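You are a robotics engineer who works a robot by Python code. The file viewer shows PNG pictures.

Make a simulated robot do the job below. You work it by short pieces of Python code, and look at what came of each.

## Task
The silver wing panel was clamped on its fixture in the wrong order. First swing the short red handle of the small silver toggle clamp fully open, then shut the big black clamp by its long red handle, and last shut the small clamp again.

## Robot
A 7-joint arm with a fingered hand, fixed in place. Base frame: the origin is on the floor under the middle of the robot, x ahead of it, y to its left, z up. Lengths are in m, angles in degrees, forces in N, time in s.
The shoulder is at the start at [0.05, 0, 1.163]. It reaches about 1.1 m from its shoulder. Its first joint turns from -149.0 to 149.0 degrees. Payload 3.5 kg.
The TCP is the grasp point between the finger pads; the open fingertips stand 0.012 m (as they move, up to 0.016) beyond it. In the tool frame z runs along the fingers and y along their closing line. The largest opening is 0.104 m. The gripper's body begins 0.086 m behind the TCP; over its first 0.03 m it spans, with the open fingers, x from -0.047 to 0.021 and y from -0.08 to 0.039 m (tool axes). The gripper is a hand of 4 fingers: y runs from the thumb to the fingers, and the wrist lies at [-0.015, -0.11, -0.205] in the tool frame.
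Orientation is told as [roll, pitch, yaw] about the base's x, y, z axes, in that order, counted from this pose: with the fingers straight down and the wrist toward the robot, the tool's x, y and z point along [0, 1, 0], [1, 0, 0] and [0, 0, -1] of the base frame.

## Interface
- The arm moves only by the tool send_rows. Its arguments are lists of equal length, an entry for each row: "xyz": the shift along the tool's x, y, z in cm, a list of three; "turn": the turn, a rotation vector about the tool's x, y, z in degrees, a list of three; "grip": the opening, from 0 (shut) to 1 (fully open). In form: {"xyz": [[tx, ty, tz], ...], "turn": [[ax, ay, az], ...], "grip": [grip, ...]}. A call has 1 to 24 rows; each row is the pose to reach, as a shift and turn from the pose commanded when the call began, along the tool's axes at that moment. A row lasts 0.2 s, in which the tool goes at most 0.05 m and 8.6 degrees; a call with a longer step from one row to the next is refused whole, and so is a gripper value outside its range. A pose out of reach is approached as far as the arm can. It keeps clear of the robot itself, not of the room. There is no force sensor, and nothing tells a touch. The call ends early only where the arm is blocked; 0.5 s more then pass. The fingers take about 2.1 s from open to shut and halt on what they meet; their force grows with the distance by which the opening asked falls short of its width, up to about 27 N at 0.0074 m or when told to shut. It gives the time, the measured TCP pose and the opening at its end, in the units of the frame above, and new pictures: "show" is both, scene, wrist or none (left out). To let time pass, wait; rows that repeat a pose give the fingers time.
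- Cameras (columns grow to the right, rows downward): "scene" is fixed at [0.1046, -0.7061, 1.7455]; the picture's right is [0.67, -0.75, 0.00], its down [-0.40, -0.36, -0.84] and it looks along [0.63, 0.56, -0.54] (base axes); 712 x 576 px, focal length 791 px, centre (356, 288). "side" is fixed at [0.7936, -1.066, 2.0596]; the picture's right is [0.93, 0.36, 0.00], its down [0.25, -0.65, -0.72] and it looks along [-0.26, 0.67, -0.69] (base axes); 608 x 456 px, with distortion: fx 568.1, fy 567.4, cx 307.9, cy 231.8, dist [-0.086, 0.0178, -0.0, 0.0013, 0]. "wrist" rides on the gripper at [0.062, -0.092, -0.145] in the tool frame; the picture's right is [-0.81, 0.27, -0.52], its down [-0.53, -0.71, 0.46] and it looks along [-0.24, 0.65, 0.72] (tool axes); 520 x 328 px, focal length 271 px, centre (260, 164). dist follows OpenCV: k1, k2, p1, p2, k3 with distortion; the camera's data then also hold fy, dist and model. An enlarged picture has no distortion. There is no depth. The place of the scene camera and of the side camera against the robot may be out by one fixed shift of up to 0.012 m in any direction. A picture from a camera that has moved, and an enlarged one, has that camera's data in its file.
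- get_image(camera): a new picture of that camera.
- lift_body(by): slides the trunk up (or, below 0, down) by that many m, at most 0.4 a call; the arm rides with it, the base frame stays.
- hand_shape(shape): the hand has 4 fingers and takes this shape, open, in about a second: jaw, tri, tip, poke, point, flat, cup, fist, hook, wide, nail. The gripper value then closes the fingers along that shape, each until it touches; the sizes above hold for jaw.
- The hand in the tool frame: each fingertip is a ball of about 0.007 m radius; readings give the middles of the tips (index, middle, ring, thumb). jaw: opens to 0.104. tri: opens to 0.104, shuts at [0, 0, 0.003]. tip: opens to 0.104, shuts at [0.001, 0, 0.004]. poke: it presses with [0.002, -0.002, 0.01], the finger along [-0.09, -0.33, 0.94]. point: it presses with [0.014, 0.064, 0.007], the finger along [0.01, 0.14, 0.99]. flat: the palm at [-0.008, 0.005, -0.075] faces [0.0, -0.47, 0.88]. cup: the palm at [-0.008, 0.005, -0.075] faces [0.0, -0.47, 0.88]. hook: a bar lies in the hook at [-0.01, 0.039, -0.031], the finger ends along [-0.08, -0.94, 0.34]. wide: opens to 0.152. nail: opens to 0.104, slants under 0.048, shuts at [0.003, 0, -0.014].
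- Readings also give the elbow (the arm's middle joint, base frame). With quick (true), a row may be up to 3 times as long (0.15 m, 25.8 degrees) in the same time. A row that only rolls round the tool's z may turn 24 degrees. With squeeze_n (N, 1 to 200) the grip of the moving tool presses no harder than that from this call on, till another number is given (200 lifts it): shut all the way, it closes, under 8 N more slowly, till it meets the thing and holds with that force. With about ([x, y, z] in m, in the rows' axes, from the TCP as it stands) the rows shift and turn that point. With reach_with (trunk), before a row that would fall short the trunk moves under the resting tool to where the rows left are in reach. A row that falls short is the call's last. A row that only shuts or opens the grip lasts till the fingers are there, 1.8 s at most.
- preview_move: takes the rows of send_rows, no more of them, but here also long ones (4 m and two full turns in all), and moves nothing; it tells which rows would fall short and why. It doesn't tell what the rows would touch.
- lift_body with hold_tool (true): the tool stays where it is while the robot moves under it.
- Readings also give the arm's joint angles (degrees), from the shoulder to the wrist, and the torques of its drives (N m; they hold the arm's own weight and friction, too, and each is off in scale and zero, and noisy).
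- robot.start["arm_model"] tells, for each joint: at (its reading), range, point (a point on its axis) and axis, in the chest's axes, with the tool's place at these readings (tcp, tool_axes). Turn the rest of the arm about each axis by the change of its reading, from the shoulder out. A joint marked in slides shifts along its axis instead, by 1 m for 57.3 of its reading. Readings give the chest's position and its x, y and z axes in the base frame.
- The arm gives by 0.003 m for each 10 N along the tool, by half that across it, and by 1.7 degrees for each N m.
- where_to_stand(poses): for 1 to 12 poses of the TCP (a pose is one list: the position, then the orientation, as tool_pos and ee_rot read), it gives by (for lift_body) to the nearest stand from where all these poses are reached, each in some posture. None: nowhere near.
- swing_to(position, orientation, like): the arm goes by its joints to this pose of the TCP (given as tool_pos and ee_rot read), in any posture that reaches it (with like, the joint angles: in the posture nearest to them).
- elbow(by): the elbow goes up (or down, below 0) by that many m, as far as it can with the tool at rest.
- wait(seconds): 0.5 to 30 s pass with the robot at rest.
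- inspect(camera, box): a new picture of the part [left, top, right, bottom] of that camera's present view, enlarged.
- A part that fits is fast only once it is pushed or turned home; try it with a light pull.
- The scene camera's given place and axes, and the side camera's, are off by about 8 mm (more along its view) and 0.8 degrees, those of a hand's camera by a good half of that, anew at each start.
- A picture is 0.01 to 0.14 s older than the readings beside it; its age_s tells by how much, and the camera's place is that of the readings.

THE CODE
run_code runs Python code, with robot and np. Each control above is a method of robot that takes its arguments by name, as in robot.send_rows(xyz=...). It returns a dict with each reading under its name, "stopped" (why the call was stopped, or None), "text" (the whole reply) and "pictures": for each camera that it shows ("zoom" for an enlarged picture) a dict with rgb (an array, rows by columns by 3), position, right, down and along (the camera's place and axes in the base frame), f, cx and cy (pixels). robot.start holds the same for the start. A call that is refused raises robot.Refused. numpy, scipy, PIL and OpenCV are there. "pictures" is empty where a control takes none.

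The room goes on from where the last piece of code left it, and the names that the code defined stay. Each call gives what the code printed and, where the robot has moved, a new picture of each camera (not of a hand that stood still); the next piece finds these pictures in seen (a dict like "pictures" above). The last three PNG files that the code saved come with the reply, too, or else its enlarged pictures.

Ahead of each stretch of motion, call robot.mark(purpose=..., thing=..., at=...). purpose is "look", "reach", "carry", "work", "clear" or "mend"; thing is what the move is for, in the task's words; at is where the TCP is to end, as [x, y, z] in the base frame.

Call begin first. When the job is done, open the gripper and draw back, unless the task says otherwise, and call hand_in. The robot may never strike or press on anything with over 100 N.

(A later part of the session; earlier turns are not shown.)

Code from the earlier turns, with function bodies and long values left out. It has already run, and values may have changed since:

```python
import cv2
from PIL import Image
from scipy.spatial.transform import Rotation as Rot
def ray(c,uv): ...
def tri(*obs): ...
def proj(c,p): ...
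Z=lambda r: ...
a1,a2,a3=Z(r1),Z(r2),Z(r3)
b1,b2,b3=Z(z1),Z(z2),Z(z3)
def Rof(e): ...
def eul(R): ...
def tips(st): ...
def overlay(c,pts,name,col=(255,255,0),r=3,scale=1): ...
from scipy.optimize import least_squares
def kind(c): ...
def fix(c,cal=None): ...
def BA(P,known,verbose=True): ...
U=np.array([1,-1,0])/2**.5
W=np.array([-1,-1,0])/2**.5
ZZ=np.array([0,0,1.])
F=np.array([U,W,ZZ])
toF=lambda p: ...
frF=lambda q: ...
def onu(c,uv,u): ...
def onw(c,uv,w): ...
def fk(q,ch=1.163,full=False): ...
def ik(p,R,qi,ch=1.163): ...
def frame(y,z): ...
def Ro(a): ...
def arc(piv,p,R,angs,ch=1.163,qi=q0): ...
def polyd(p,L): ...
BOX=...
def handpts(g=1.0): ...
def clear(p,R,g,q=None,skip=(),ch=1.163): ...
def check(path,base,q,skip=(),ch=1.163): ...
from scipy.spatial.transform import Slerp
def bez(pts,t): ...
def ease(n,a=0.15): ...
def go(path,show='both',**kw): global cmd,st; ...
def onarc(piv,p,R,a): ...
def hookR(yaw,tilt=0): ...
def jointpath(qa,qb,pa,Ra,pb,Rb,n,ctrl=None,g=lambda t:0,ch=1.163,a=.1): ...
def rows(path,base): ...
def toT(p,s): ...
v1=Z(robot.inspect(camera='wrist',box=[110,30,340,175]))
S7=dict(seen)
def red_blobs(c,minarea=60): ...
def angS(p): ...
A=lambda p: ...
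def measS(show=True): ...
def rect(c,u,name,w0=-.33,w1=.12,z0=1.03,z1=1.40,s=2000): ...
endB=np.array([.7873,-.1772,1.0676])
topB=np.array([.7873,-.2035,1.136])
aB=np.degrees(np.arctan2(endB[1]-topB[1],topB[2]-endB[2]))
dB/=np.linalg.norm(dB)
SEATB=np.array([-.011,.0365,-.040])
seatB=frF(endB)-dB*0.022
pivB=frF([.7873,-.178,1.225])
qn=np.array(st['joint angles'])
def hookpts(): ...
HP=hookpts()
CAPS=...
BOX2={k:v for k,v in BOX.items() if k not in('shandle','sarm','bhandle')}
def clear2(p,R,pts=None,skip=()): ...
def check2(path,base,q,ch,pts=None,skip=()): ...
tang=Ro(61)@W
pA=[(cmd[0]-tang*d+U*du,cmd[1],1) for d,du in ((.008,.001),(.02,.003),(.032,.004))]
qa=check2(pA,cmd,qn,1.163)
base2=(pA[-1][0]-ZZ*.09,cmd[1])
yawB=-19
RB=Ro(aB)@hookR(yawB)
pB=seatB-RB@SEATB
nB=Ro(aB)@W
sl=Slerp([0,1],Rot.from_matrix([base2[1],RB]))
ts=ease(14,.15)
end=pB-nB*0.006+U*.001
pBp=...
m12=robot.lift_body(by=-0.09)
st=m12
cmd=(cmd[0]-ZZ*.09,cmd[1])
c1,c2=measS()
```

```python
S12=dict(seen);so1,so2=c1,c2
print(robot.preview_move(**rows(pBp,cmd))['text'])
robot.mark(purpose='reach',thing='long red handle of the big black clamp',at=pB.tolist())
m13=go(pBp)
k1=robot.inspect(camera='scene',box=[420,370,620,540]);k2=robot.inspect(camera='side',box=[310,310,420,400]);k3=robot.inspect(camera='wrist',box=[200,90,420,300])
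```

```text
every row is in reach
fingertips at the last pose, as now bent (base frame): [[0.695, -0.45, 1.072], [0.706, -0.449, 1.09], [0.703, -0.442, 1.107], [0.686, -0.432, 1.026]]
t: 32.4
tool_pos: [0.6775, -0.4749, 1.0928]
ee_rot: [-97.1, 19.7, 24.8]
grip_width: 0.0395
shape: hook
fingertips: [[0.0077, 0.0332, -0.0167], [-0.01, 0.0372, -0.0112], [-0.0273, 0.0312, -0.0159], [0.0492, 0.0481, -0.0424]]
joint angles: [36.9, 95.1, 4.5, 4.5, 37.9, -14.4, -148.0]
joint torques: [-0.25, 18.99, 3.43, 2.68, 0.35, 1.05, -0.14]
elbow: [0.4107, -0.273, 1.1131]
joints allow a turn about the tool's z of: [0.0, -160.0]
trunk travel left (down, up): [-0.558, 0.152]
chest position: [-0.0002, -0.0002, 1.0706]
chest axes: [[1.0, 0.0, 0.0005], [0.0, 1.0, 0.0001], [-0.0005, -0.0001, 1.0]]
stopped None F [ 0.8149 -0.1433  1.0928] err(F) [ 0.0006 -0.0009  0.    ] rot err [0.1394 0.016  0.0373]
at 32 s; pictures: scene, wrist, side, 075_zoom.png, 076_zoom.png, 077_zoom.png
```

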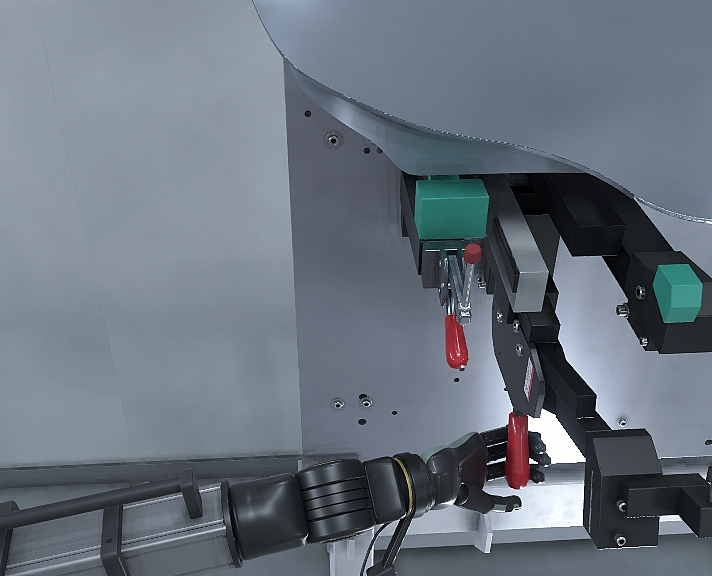

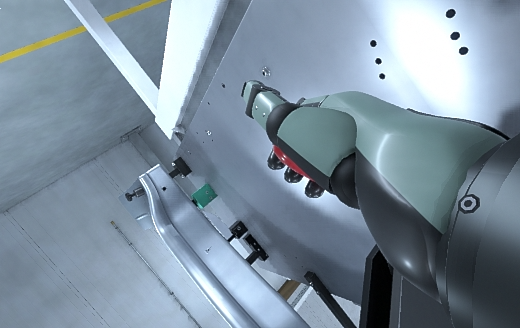

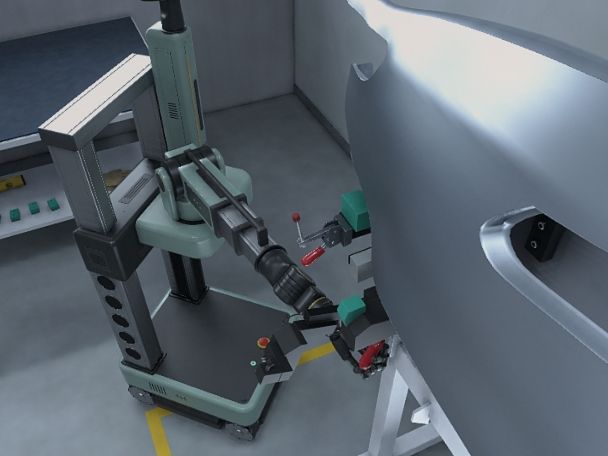

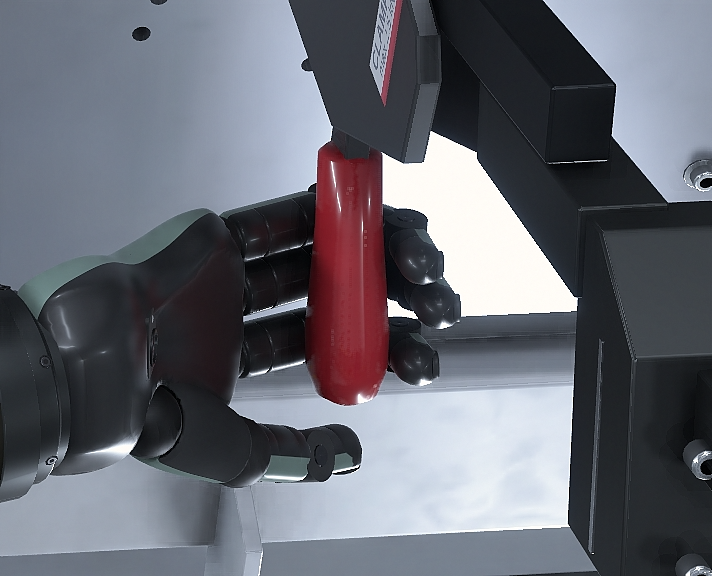

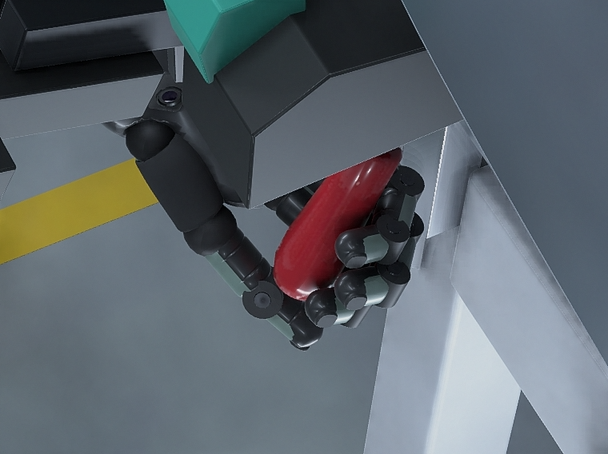

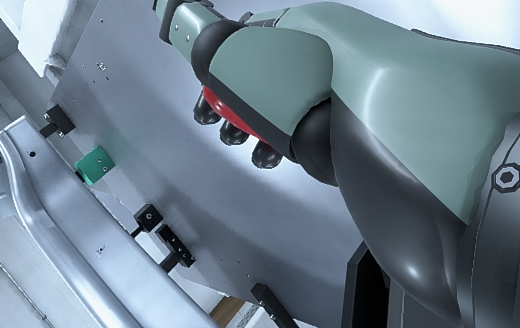

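```python
S13=dict(seen);e0a,e0b=Z(k1),Z(k2)
robot.mark(purpose='work',thing='long red handle of the big black clamp: swing shut',at=onarc(pivB,pB,RB,70)[0].tolist())
path=[(*onarc(pivB,pB,RB,a),1) for a in (0,2.5,5.5,8.5)]
m14=go(path,show='none')
if m14['stopped'] is None and np.linalg.norm(np.array(m14['tool_pos'])-cmd[0])<0.006:
    path=[(*onarc(pivB,pB,RB,a),1) for a in (12,16.5,21,24)]
    m15=go(path)
k1=robot.inspect(camera='scene',box=[430,300,712,560]);k2=robot.inspect(camera='side',box=[260,260,420,400])
```

```text
t: 33.7
tool_pos: [0.6625, -0.4892, 1.1006]
ee_rot: [-100.2, 27.7, 22.6]
grip_width: 0.0399
shape: hook
fingertips: [[0.0077, 0.0332, -0.0167], [-0.0104, 0.0372, -0.0103], [-0.0289, 0.0331, -0.015], [0.0492, 0.0481, -0.0424]]
joint angles: [38.3, 96.4, 4.5, 4.5, 28.4, -17.3, -146.6]
joint torques: [9.5, 20.22, -3.07, -0.75, -0.28, 2.76, -0.3]
elbow: [0.4053, -0.282, 1.1223]
joints allow a turn about the tool's z of: [0.0, -150.0]
trunk travel left (down, up): [-0.558, 0.152]
chest position: [0.0019, 0.0002, 1.0711]
chest axes: [[1.0, 0.0001, -0.0009], [-0.0001, 1.0, -0.0006], [0.0009, 0.0006, 1.0]]
stopped None F [ 0.8144 -0.1225  1.1006] err(F) [ 0.0011 -0.0045 -0.0018] rot err [ 0.1556 -0.1758 -0.9256]
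t: 35.2
tool_pos: [0.6415, -0.5122, 1.1231]
ee_rot: [-108.2, 41.9, 18.2]
grip_width: 0.0402
shape: hook
fingertips: [[0.0077, 0.0332, -0.0167], [-0.0096, 0.0371, -0.0105], [-0.0282, 0.0292, -0.0154], [0.0492, 0.0481, -0.0424]]
joint angles: [40.7, 99.1, 4.5, 4.5, 20.3, -22.9, -154.1]
joint torques: [6.2, 20.73, -1.27, -0.58, -0.25, 2.28, -0.19]
elbow: [0.3909, -0.2981, 1.1429]
joints allow a turn about the tool's z of: [10.0, -150.0]
trunk travel left (down, up): [-0.558, 0.152]
chest position: [0.0007, -0.0008, 1.0722]
chest axes: [[1.0, 0.0, -0.0008], [0.0, 1.0, -0.0001], [0.0008, 0.0001, 1.0]]
stopped None F [ 0.8158 -0.0914  1.1231] err(F) [ 0.0026 -0.004   0.0002] rot err [ 0.0286  0.1368 -0.7249]
at 35 s; pictures: scene, wrist, side, 081_zoom.png, 082_zoom.png
```

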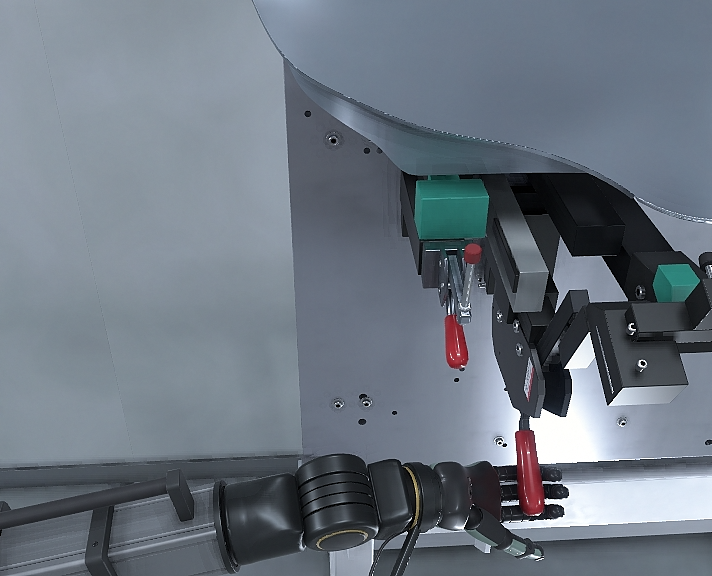

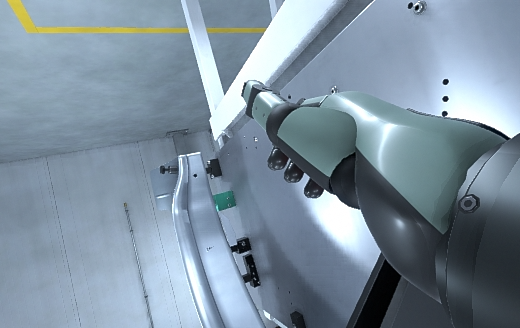

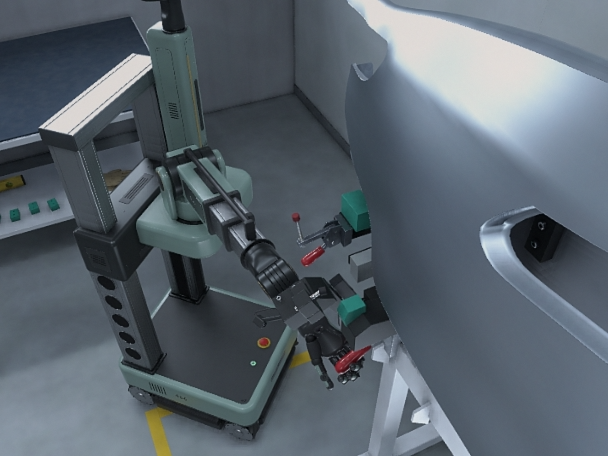

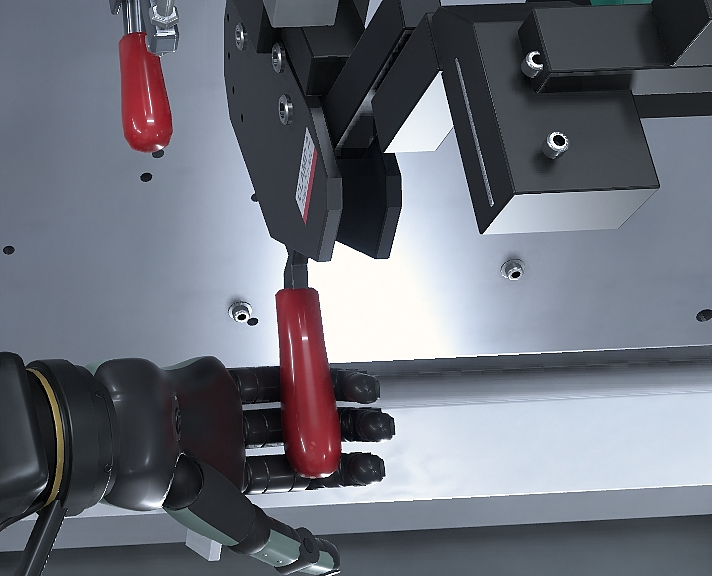

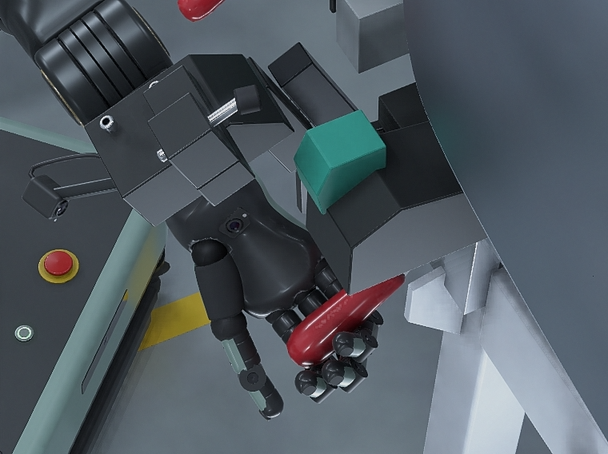

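```python
S15=dict(seen);e1a,e1b=Z(k1),Z(k2)
def redmask(c):
    im=c['rgb'].astype(int);return ((im[...,0]>40)&(im[...,0]>1.35*im[...,1])&(im[...,0]>1.2*im[...,2])).astype(np.uint8)
def contour(c,near):
    m=cv2.morphologyEx(redmask(c),cv2.MORPH_CLOSE,np.ones((3,3)));cs,_=cv2.findContours(m,cv2.RETR_EXTERNAL,cv2.CHAIN_APPROX_NONE)
    cs=[k[:,0].astype(float)+.5 for k in cs if len(k)>40];return min(cs,key=lambda k:np.linalg.norm(k.mean(0)-near))
def fitH(views,x0,prof,L,u=None,freeprof=False):
    # x=(u,w,z,ang): end ball centre and angle from down
    cs=[]
    for c in views:
        cf=fix(c);a=np.radians(x0[3]);mid=frF([x0[0],x0[1]-np.sin(a)*L*.4,x0[2]+np.cos(a)*L*.4]);k=contour(c,proj(cf,mid))[::2]
        d=np.array([ray(cf,q)[1] for q in k]);cs.append((cf['position'],d))
    s=np.linspace(0,L,40)
    def res(x):
        pr=x[4:] if freeprof else prof
        a=np.radians(x[3]);C=np.array([frF([x[0],x[1]-np.sin(a)*t,x[2]+np.cos(a)*t]) for t in s]);r=np.interp(s,np.linspace(0,L,len(pr)),pr);out=[]
        for o,d in cs:
            V=C-o;dist=np.linalg.norm(V[None]-(d@V.T)[...,None]*d[:,None],axis=2)-r
            out+=list(dist.min(1)*1000)
        if u is not None: out.append((x[0]-u)*1e4)
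        return np.array(out)
    s_=least_squares(res,np.r_[x0,prof] if freeprof else x0,loss='cauchy',f_scale=.4,x_scale=np.r_[[.001]*3,1,[.001]*(len(prof) if freeprof else 0)])
    return s_.x,np.median(abs(s_.fun))
x,e=fitH([v1,a2,b3],[.787,-.177,1.0676,21.5],[.0125,.0125,.011,.0105],.068,freeprof=True);print(x,e);profB=x[4:]
xb0,e=fitH([a2,b3],x[:4],profB,.068);print(xb0,e)
xb0b,e=fitH([e0a,e0b],x[:4],profB,.068);print(xb0b,e)
xb1,e=fitH([e1a,e1b],[.787,-.12,1.08,43],profB,.068);print(xb1,e)
def pivot(xa,xb):
    a=np.radians(xb[3]-xa[3]);Rm=np.array([[np.cos(a),-np.sin(a)],[np.sin(a),np.cos(a)]])
    return np.linalg.solve(np.eye(2)-Rm,xb[1:3]-Rm@xa[1:3])
print(pivot(xb0,xb1),pivot(xb0b,xb1),pivot(x,xb1))
print('head',toF(tri((fix(e1a),(659,187)),(fix(e1b),(151,228)))[0]))
```

```text
[ 0.787  -0.1769  1.0695 22.3564  0.0126  0.0122  0.0103  0.0097] 0.2504592577029733
[ 0.787  -0.1768  1.0685 22.6954] 0.3152080921384037
[ 0.7871 -0.1757  1.0695 24.2314] 0.45116879036947305
[ 0.787  -0.1208  1.0918 51.8881] 0.37683753153109834
[-0.1935  1.1876] [-0.1935  1.1922] [-0.1911  1.187 ]
head [ 0.841  -0.0004  1.3497]
at 35 s; pictures: none, as the robot has not moved
```

```python
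pivB=frF([.7873,-.191,1.190])
seat_now=cmd[0]+cmd[1]@SEATB;print(toF(seat_now))
handang=aB+24
def bigpose(da,hand,seat0=None):
    s=pivB+Ro(da)@((seat_now if seat0 is None else seat0)-pivB);R=Ro(hand)@hookR(yawB);return s-R@SEATB,R
path=[(*bigpose(da,h),1) for da,h in ((3,49),(9,56),(15,63),(21,69.5),(27,76),(32,81))]
del CAPS['bh']
for k in ('barm','head'): BOX2.pop(k,None)
check2(path,cmd,st['joint angles'],1.072)
print(robot.preview_move(**rows(path,cmd))['text'])
m16=go(path)
k1=robot.inspect(camera='scene',box=[430,100,712,540]);k2=robot.inspect(camera='side',box=[260,220,440,390])
```

```text
[ 0.7873 -0.1288  1.0971]
[ 0.813 -0.085  1.129] 0.007 4.0 [  41.  100.    5.    5.   19.  -25. -157.] 0.0 [(0.0388, 'bbody', 35), (0.1177, 'sh', 52)]
[ 0.813 -0.079  1.141] 0.013 7.0 [  41.  101.    5.    5.   14.  -27. -159.] 0.0 [(0.032, 'bbody', 35), (0.1065, 'sh', 52)]
[ 0.813 -0.076  1.154] 0.013 7.0 [  41.  102.    5.    5.    9.  -29. -161.] 0.0 [(0.0247, 'bbody', 35), (0.0953, 'sh', 52)]
[ 0.813 -0.073  1.166] 0.013 6.5 [  41.  104.    5.    5.    5.  -31. -163.] 0.0 [(0.0168, 'bbody', 35), (0.0844, 'sh', 52)]
[ 0.813 -0.071  1.179] 0.013 6.5 [  41.  105.    5.    5.    0.  -32. -166.] 0.0 [(0.0087, 'bbody', 35), (0.0737, 'sh', 52)]
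[ 0.813 -0.071  1.189] 0.01 5.0 [  40.  106.    5.    5.   -3.  -34. -167.] 0.0 [(0.0029, 'bbody', 35), (0.065, 'sh', 52)]
every row is in reach
fingertips at the last pose, as now bent (base frame): [[0.62, -0.523, 1.152], [0.638, -0.515, 1.153], [0.646, -0.499, 1.161], [0.581, -0.536, 1.124]]
t: 37.0
tool_pos: [0.6275, -0.5257, 1.188]
ee_rot: [-154.0, 68.6, -20.9]
grip_width: 0.0399
shape: hook
fingertips: [[0.0077, 0.0332, -0.0167], [-0.0103, 0.0364, -0.0102], [-0.0282, 0.0307, -0.0167], [0.0492, 0.0481, -0.0424]]
joint angles: [40.1, 105.7, 5.0, 5.0, -4.2, -33.1, -166.1]
joint torques: [2.78, 23.38, 8.48, 4.73, -0.29, 1.93, -0.36]
elbow: [0.3986, -0.2931, 1.2002]
joints allow a turn about the tool's z of: [10.0, -140.0]
trunk travel left (down, up): [-0.558, 0.152]
chest position: [0.0005, -0.0013, 1.0722]
chest axes: [[1.0, 0.0, -0.0006], [0.0, 1.0, 0.0004], [0.0006, -0.0004, 1.0]]
stopped None F [ 0.8154 -0.072   1.188 ] err(F) [ 0.0022 -0.0013 -0.0014] rot err [ 0.203   0.3995 -0.387 ]
at 37 s; pictures: scene, wrist, side, 086_zoom.png, 087_zoom.png
```

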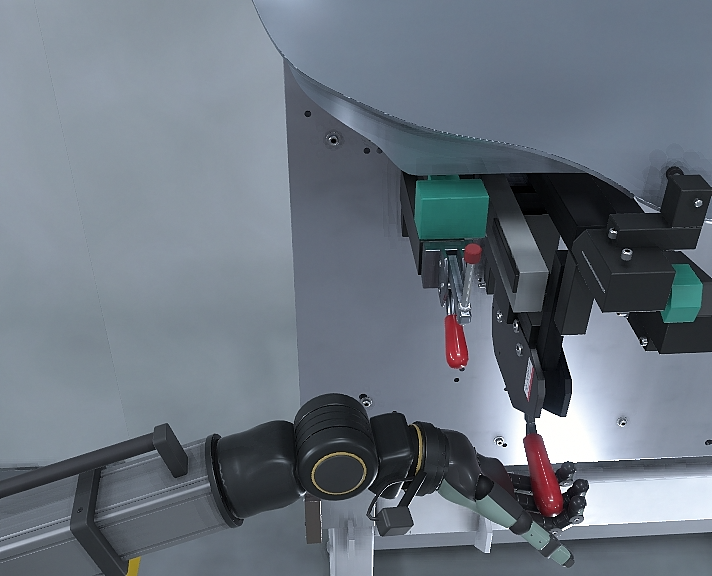

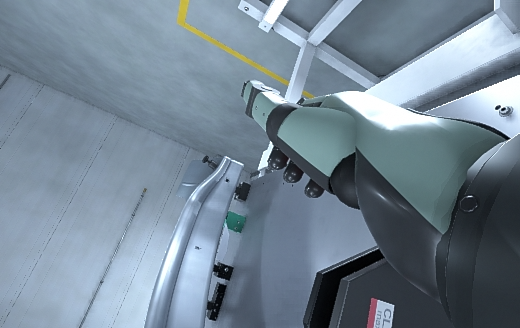

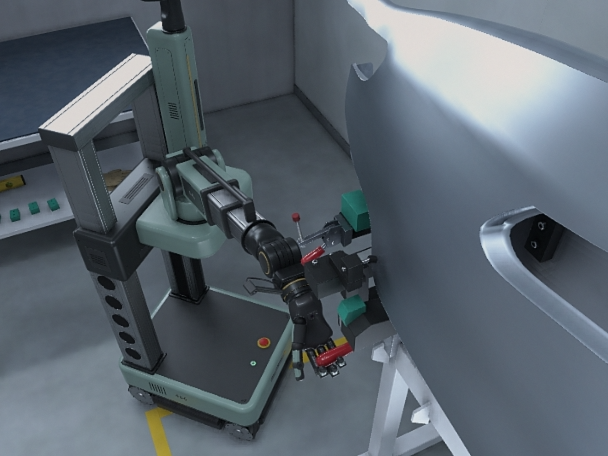

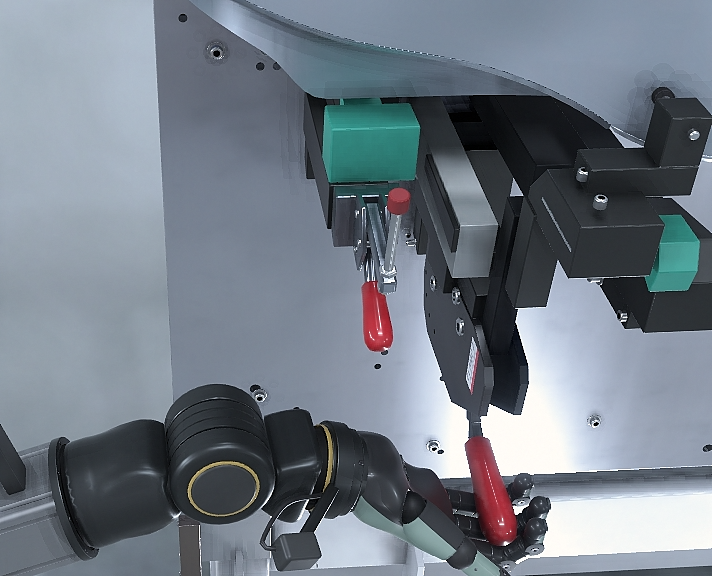

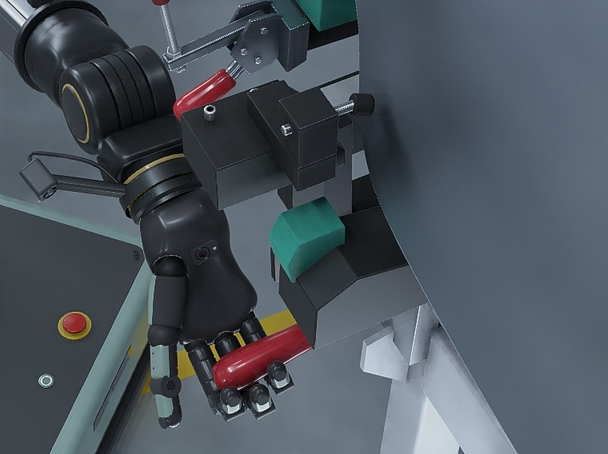

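```python
S16=dict(seen)
def measB(x0):
    ca=Z(robot.inspect(camera='scene',box=[470,380,640,550]));cb=Z(robot.inspect(camera='side',box=[290,300,400,390]))
    x,e=fitH([ca,cb],x0,profB,.068,u=.787);print('handle',x,e);return x
xb2=measB([.787,-.083,1.14,83])
print(pivot(xb0,xb2),pivot(xb1,xb2))
pa0=Z(robot.inspect(camera='scene',box=[600,140,712,260]));pb0=Z(robot.inspect(camera='side',box=[320,230,400,300]))
```

```text
handle [ 0.7873 -0.0787  1.141  80.4769] 0.500056718687341
[-0.1934  1.1937] [-0.1963  1.1991]
at 37 s; pictures: 090_zoom.png, 091_zoom.png, 092_zoom.png
```

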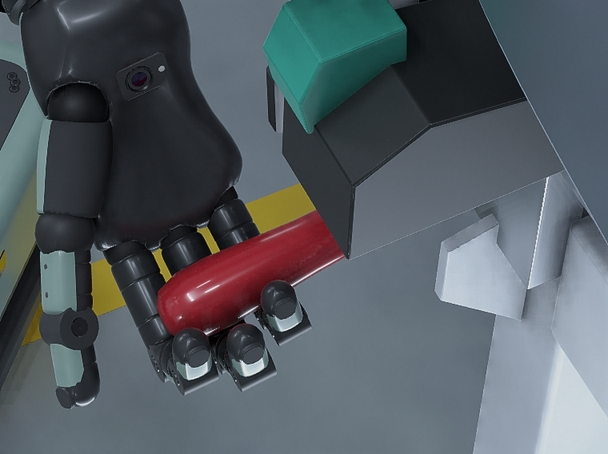

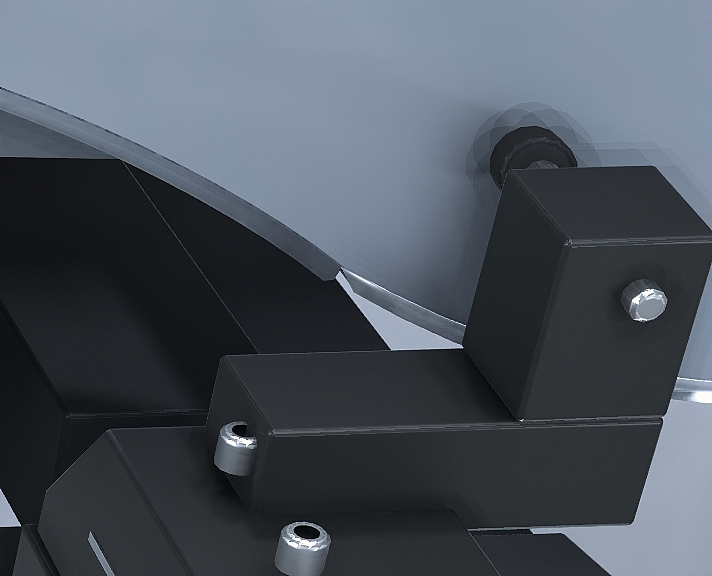

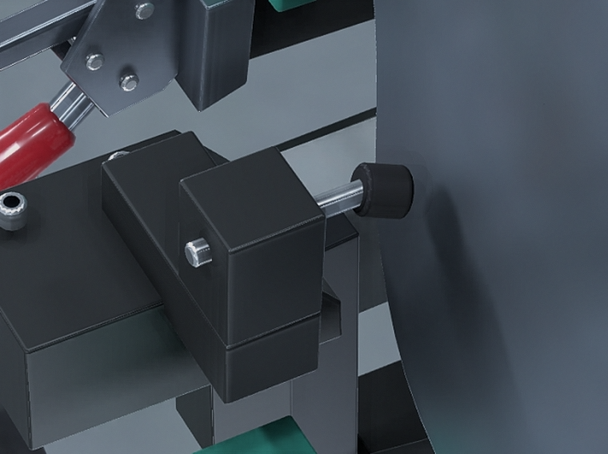

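```python
pivB=frF([.7873,-.1934,1.1937])
seat_now=cmd[0]+cmd[1]@SEATB;print(toF(seat_now))
path=[(*bigpose(da,h),1) for da,h in ((2.5,83),(5.5,85.5),(8.5,88),(11,89.5))]
check2(path,cmd,st['joint angles'],1.072,skip=('bbody',))
print(robot.preview_move(**rows(path,cmd))['text'])
m17=go(path)
xb3=measB([.787,-.07,1.16,90])
pa1=Z(robot.inspect(camera='scene',box=[600,140,712,260]));pb1=Z(robot.inspect(camera='side',box=[320,230,400,300]))
```

```text
[ 0.7873 -0.089   1.1442]
[ 0.813 -0.07   1.195] 0.005 2.0 [  40.  106.    5.    5.   -4.  -34. -168.] 0.0 [(0.0608, 'sh', 52), (0.089, 'sbody', 52)]
[ 0.813 -0.07   1.201] 0.006 2.5 [  40.  107.    5.    5.   -6.  -35. -169.] 0.0 [(0.0557, 'sh', 52), (0.0835, 'sbody', 52)]
[ 0.813 -0.07   1.207] 0.006 2.5 [  40.  107.    5.    5.   -7.  -36. -171.] 0.0 [(0.0507, 'sh', 52), (0.0781, 'sbody', 52)]
[ 0.813 -0.07   1.212] 0.005 1.5 [  40.  108.    5.    5.   -8.  -36. -171.] 0.0 [(0.0466, 'sh', 52), (0.0736, 'sbody', 52)]
every row is in reach
fingertips at the last pose, as now bent (base frame): [[0.616, -0.527, 1.176], [0.634, -0.52, 1.175], [0.641, -0.502, 1.179], [0.574, -0.543, 1.154]]
t: 38.5
tool_pos: [0.6273, -0.5273, 1.2083]
ee_rot: [-178.7, 70.4, -44.1]
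grip_width: 0.0399
shape: hook
fingertips: [[0.0077, 0.0332, -0.0167], [-0.01, 0.0369, -0.0106], [-0.0284, 0.032, -0.0154], [0.0492, 0.0481, -0.0424]]
joint angles: [39.5, 107.5, 5.1, 5.1, -9.6, -35.4, -170.0]
joint torques: [1.64, 26.61, 12.99, 6.46, -0.25, 3.35, -0.3]
elbow: [0.4018, -0.2921, 1.2176]
joints allow a turn about the tool's z of: [0.0, -140.0]
trunk travel left (down, up): [-0.558, 0.152]
chest position: [0.0024, -0.001, 1.0717]
chest axes: [[1.0, 0.0, -0.0008], [0.0, 1.0, 0.0008], [0.0008, -0.0008, 1.0]]
stopped None F [ 0.8164 -0.0707  1.2083] err(F) [ 0.0032 -0.0006 -0.0041] rot err [-0.0656  0.5951 -0.3296]
handle [ 0.7874 -0.0711  1.1603 89.2777] 0.5508841418404298
at 38 s; pictures: scene, wrist, side, 096_zoom.png, 097_zoom.png, 098_zoom.png
```

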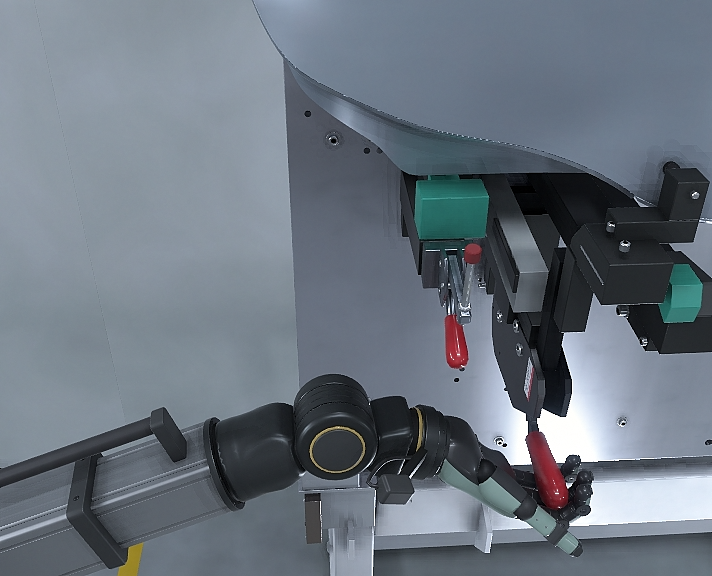

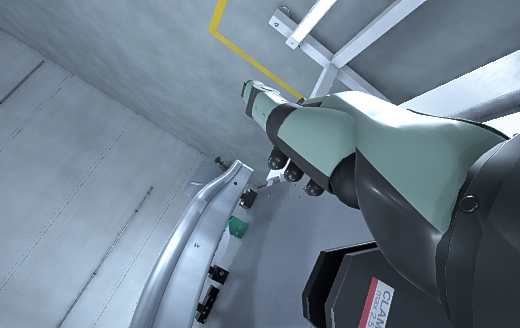

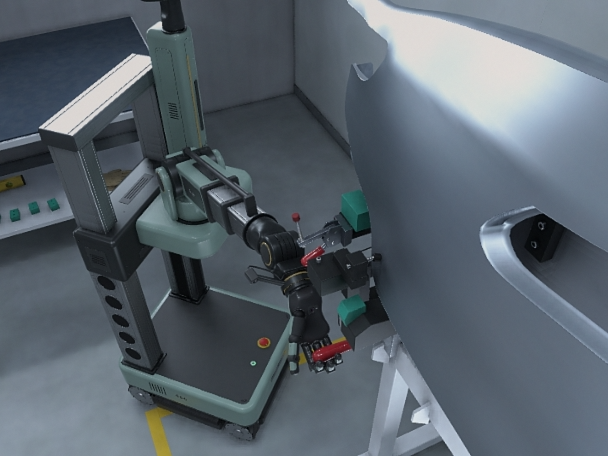

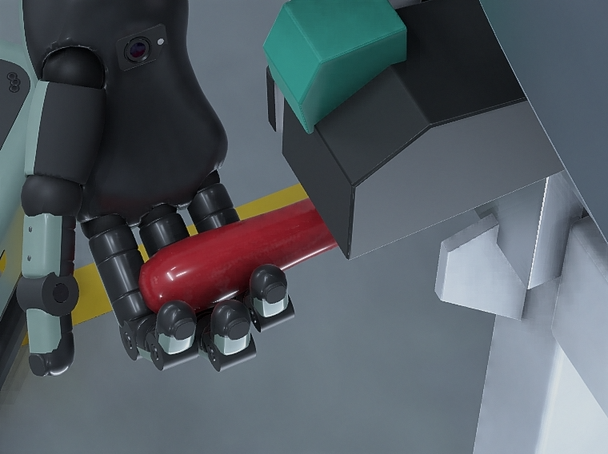

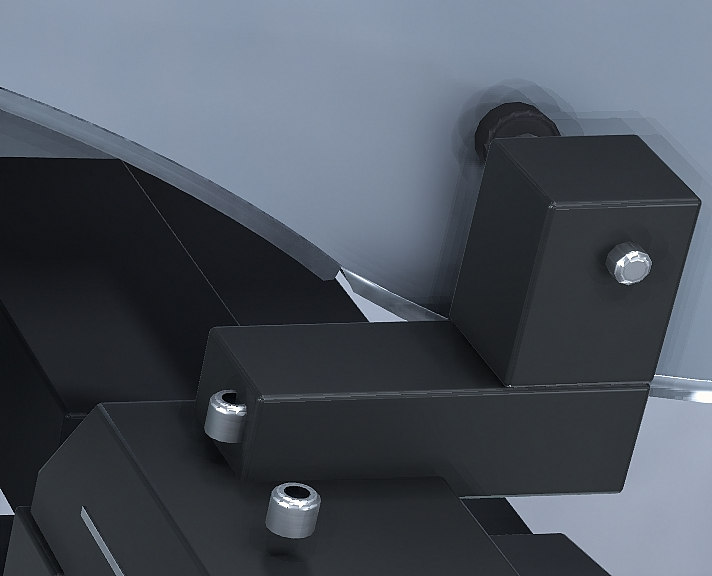

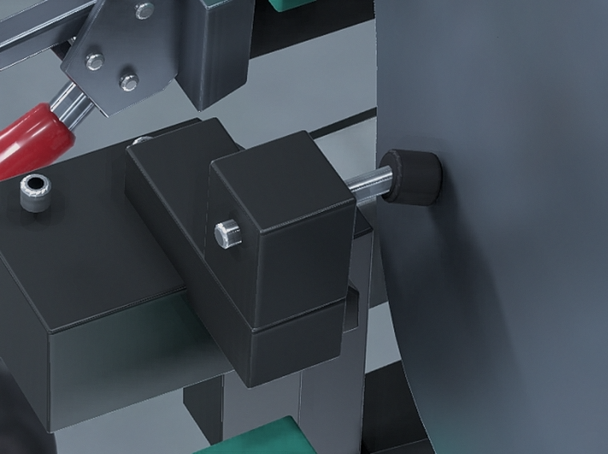

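```python
path=[(*bigpose(da,h),1) for da,h in ((13,90),(15.5,90.5),(18,90.5))]
print(robot.preview_move(**rows(path,cmd))['text'])
m18=go(path)
xb4=measB([.787,-.068,1.175,96])
pa2=Z(robot.inspect(camera='scene',box=[600,140,712,260]));pb2=Z(robot.inspect(camera='side',box=[320,230,400,300]))
```

```text
every row is in reach
fingertips at the last pose, as now bent (base frame): [[0.614, -0.529, 1.19], [0.632, -0.521, 1.188], [0.64, -0.504, 1.191], [0.572, -0.545, 1.168]]
t: 39.7
tool_pos: [0.6259, -0.5275, 1.2179]
ee_rot: [176.7, 69.9, -48.9]
grip_width: 0.0401
shape: hook
fingertips: [[0.0077, 0.0332, -0.0167], [-0.0093, 0.0372, -0.0103], [-0.0298, 0.0338, -0.0159], [0.0492, 0.0481, -0.0424]]
joint angles: [39.5, 108.1, 5.1, 5.1, -10.9, -35.4, -170.4]
joint torques: [3.88, 40.77, 21.83, 12.57, -0.97, 7.0, -0.14]
elbow: [0.4007, -0.2903, 1.2195]
joints allow a turn about the tool's z of: [0.0, -140.0]
trunk travel left (down, up): [-0.558, 0.152]
chest position: [0.0007, -0.0023, 1.0728]
chest axes: [[1.0, 0.0, -0.0017], [0.0, 1.0, 0.0013], [0.0017, -0.0013, 1.0]]
stopped None F [ 0.8156 -0.0696  1.2179] err(F) [ 0.0023 -0.0013 -0.0086] rot err [-0.641   1.0648 -0.7853]
handle [ 0.7881 -0.0699  1.1665 92.0795] 0.5605489276466393
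at 40 s; pictures: scene, wrist, side, 103_zoom.png, 104_zoom.png, 105_zoom.png
```

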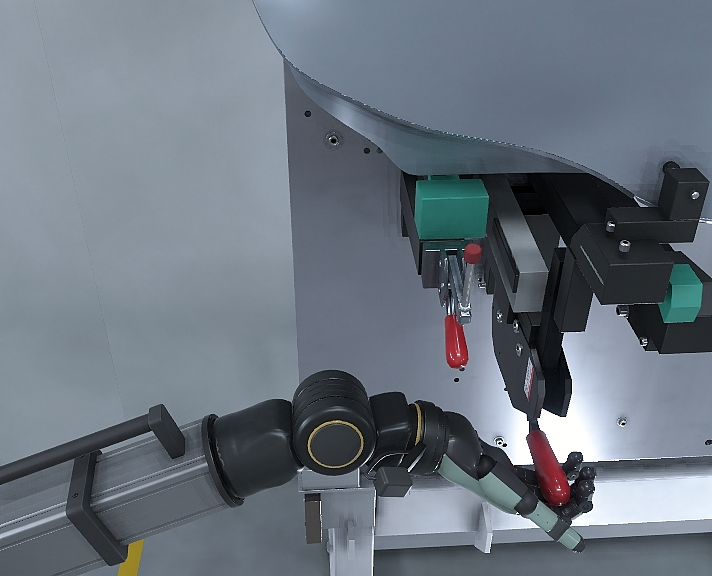

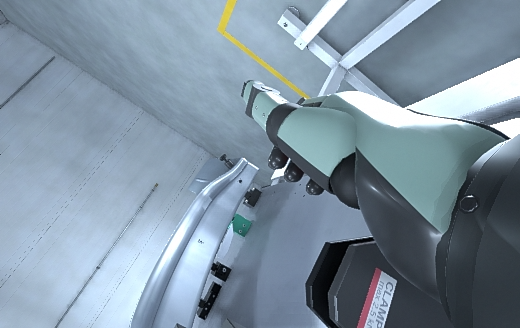

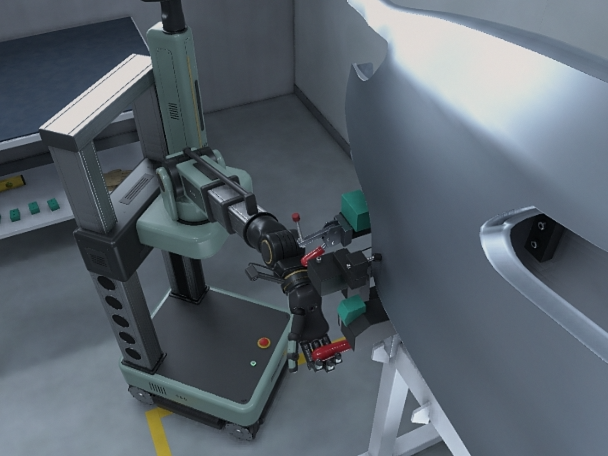

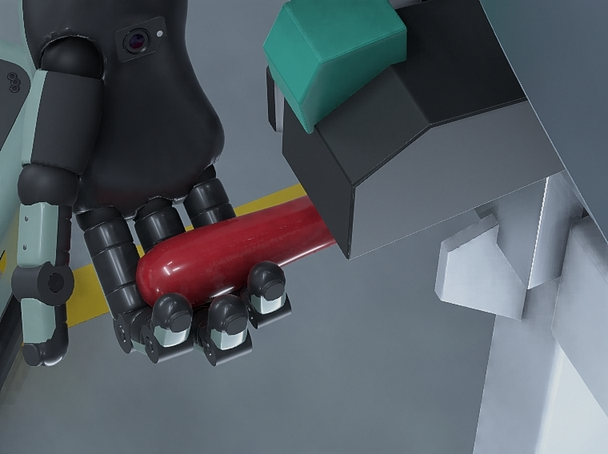

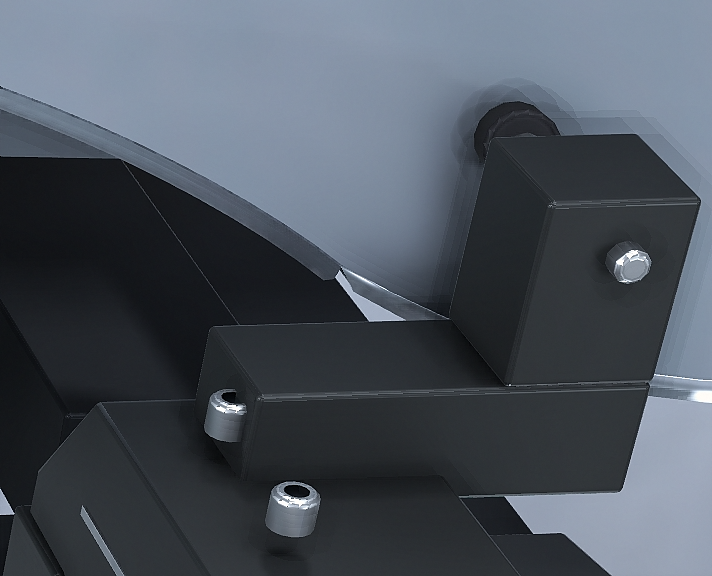

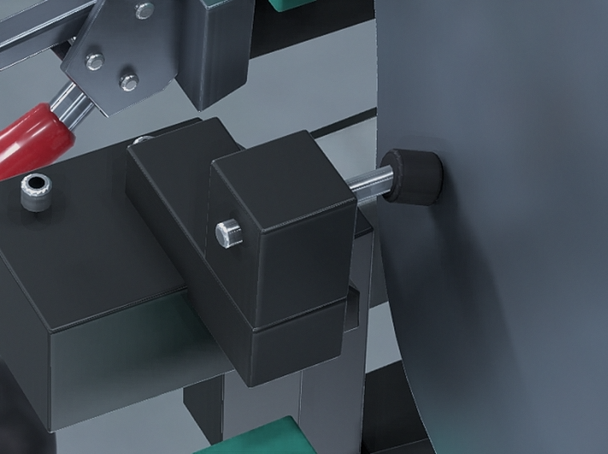

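```python
path=[(*bigpose(da,h),1) for da,h in ((20,90.5),(21.5,90.5))]
m19=go(path)
xb5=measB([.787,-.068,1.175,96])
```

```text
t: 40.8
tool_pos: [0.6269, -0.526, 1.2173]
ee_rot: [175.1, 69.7, -50.3]
grip_width: 0.0401
shape: hook
fingertips: [[0.0081, 0.0342, -0.0173], [-0.0093, 0.0372, -0.0103], [-0.028, 0.0343, -0.0162], [0.0492, 0.0481, -0.0424]]
joint angles: [39.4, 108.3, 5.1, 5.1, -11.2, -35.5, -170.7]
joint torques: [4.01, 51.26, 30.71, 17.8, -1.08, 10.2, -0.07]
elbow: [0.4013, -0.2901, 1.2226]
joints allow a turn about the tool's z of: [0.0, -130.0]
trunk travel left (down, up): [-0.558, 0.152]
chest position: [0.0027, -0.0023, 1.0713]
chest axes: [[1.0, 0.0001, -0.0029], [-0.0001, 1.0, 0.0019], [0.0029, -0.0019, 1.0]]
stopped None F [ 0.8152 -0.0713  1.2173] err(F) [ 0.002  -0.0038 -0.0162] rot err [-1.2057  1.2243 -0.6793]
handle [ 0.7876 -0.0691  1.1683 92.7629] 0.6096678762442277
at 41 s; pictures: scene, wrist, side, 108_zoom.png, 109_zoom.png
```

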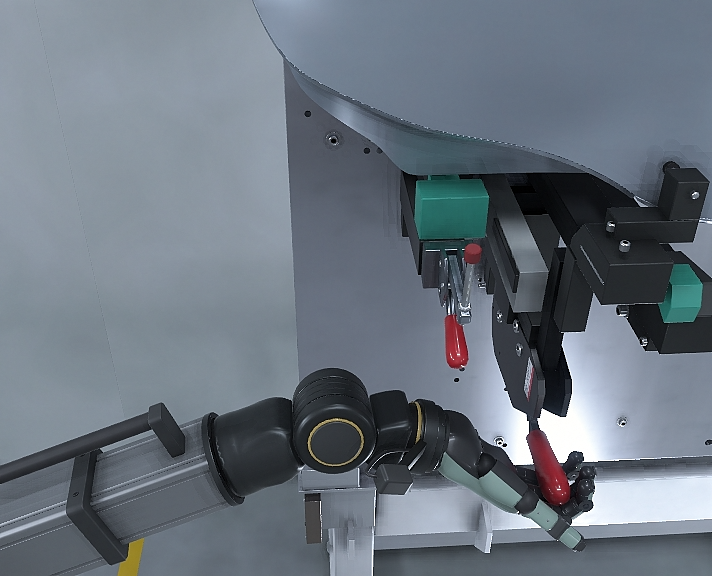

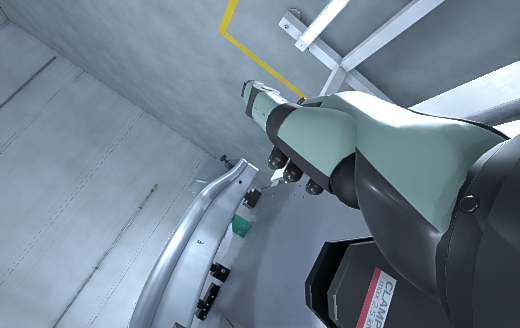

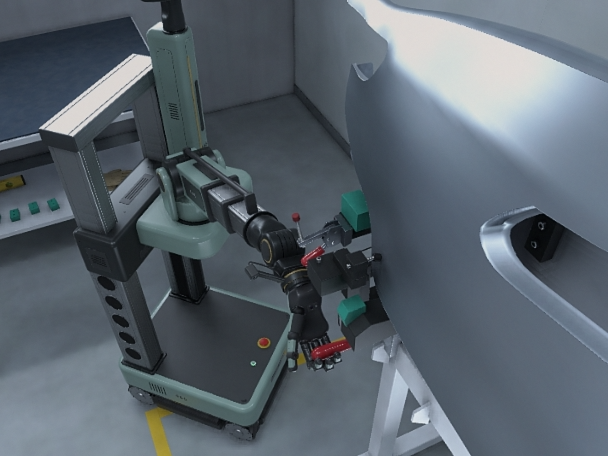

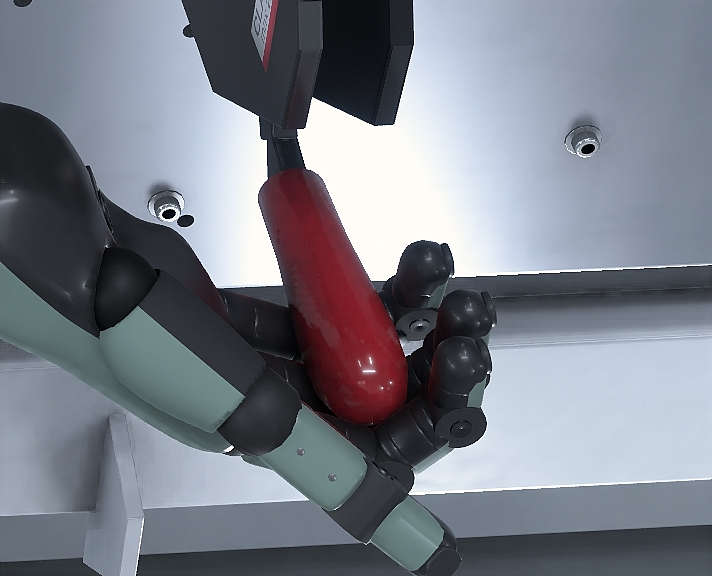

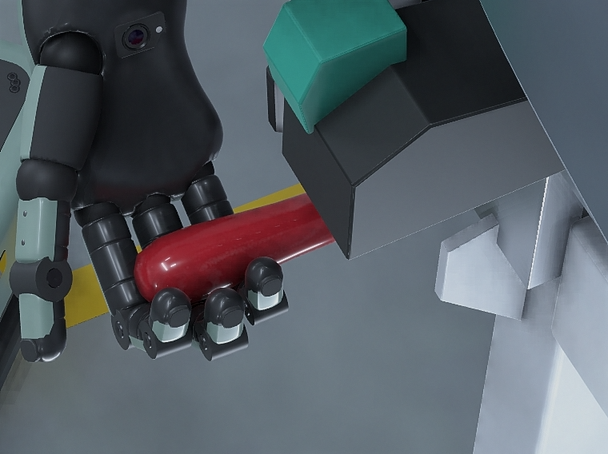

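```python
import os,glob
print(sorted(os.listdir('.'))[-45:])
ims=[np.array(Image.open(f).convert('RGB')) for f in ['095_zoom.png','102_zoom.png','108_zoom.png']]
for im in ims:
    m=redmask({'rgb':im});m[:150]=0
    n,l,s,ce=cv2.connectedComponentsWithStats(m);i=1+np.argmax(s[1:,4]);ys,xs=np.nonzero(l==i)
    print(s[i],'top',ys.min(),'bottom',ys.max(),'right edge at y=250',xs[ys==250].max(),'top col 290',ys[xs==290].min())
Image.fromarray(np.hstack([im[60:480,220:480] for im in ims])).save('cmp.png')
```

```text
['.link', '.mark', '.new', '.shown', 'k1.png', 'k2.png', 'now.json', 'o1.png', 'o2.png', 'o3.png', 'pics', 'printed.txt', 'ra.png', 'rb.png', 'rc.png', 'v4.png']
Traceback (most recent call last):
  File "code44", line 4, in <module>
    ims=[np.array(Image.open(f).convert('RGB')) for f in ['095_zoom.png','102_zoom.png','108_zoom.png']]
                  ~~~~~~~~~~^^^
FileNotFoundError: [Errno 2] No such file or directory: '095_zoom.png'
at 41 s; pictures: none, as the robot has not moved
```

```python
fs=sorted(glob.glob('pics/*zoom.png'))[-12:];print(fs)
ims=[np.array(Image.open('pics/'+f).convert('RGB')) for f in ['095_zoom.png','102_zoom.png','108_zoom.png']]
for im in ims:
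    m=redmask({'rgb':im});m[:150]=0
    n,l,s,ce=cv2.connectedComponentsWithStats(m);i=1+np.argmax(s[1:,4]);ys,xs=np.nonzero(l==i)
    print(s[i],'top',ys.min(),'bottom',ys.max(),'right edge at y=250',xs[ys==250].max(),'top col 290',ys[xs==290].min())
Image.fromarray(np.hstack([im[60:480,220:480] for im in ims])).save('cmp.png')
```

```text
['pics/091_zoom.png', 'pics/092_zoom.png', 'pics/095_zoom.png', 'pics/096_zoom.png', 'pics/097_zoom.png', 'pics/098_zoom.png', 'pics/102_zoom.png', 'pics/103_zoom.png', 'pics/104_zoom.png', 'pics/105_zoom.png', 'pics/108_zoom.png', 'pics/109_zoom.png']
[  261   173   141   266 19782] top 173 bottom 438 right edge at y=250 344 top col 290 173
[  265   168   143   258 19104] top 168 bottom 425 right edge at y=250 351 top col 290 169
[  266   168   142   256 18995] top 168 bottom 423 right edge at y=250 352 top col 290 169
at 41 s; pictures: cmp.png
```

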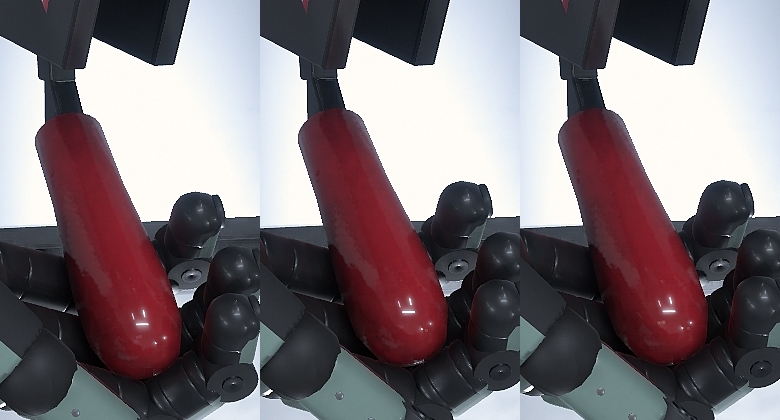

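```python
pa3=Z(robot.inspect(camera='scene',box=[600,140,712,260]));pb3=Z(robot.inspect(camera='side',box=[320,230,400,300]))
def shift(a,b,box):
    x0,y0,x1,y1=box;g=lambda c:cv2.GaussianBlur(cv2.cvtColor(c['rgb'],cv2.COLOR_RGB2GRAY).astype(np.float32),(0,0),1.2)[y0:y1,x0:x1]
    Wm=np.eye(2,3,dtype=np.float32);cv2.findTransformECC(g(a),g(b),Wm,cv2.MOTION_TRANSLATION,(3,200,1e-7),None,1);return Wm[:,2]
for n,(a,b) in {'17>18':((pa1,pb1),(pa2,pb2)),'18>19':((pa2,pb2),(pa3,pb3))}.items():
    print(n,'arm scene',shift(a[0],b[0],(500,170,700,370)),'arm side',shift(a[1],b[1],(195,120,370,300)),'pad',shift(a[1],b[1],(375,140,455,215)),'panel edge',shift(a[0],b[0],(280,220,420,320)))
bo=[toF(tri((fix(pa0),q1),(fix(pb0),q2))[0]) for q1,q2 in [((650,303),(193,253)),((634,266),(224,236))]];print(bo)
B0=toF(tri((fix(S12['wrist']),(76,217)),(fix(S7['wrist']),(128,292)))[0])
ang=lambda p:np.degrees(np.arctan2(p[2]-1.2464,p[1]+.1805))
print([ang(b) for b in bo],[np.hypot(b[2]-1.2464,b[1]+.1805) for b in bo])
```

```text
17>18 arm scene [-0.4194 -1.0286] arm side [ 0.8798 -0.4397] pad [ 0.6575 -0.369 ] panel edge [-0.2143 -0.4168]
18>19 arm scene [0.0448 0.1197] arm side [-0.1916  0.0708] pad [-0.0835  0.0642] panel edge [-0.0526 -0.242 ]
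[array([ 0.8521, -0.0735,  1.4613]), array([ 0.8523, -0.0809,  1.4636])]
[np.float64(63.53365677485284), np.float64(65.36637153931224)] [np.float64(0.24000910299112063), np.float64(0.23894640664100156)]
at 41 s; pictures: 111_zoom.png, 112_zoom.png
```

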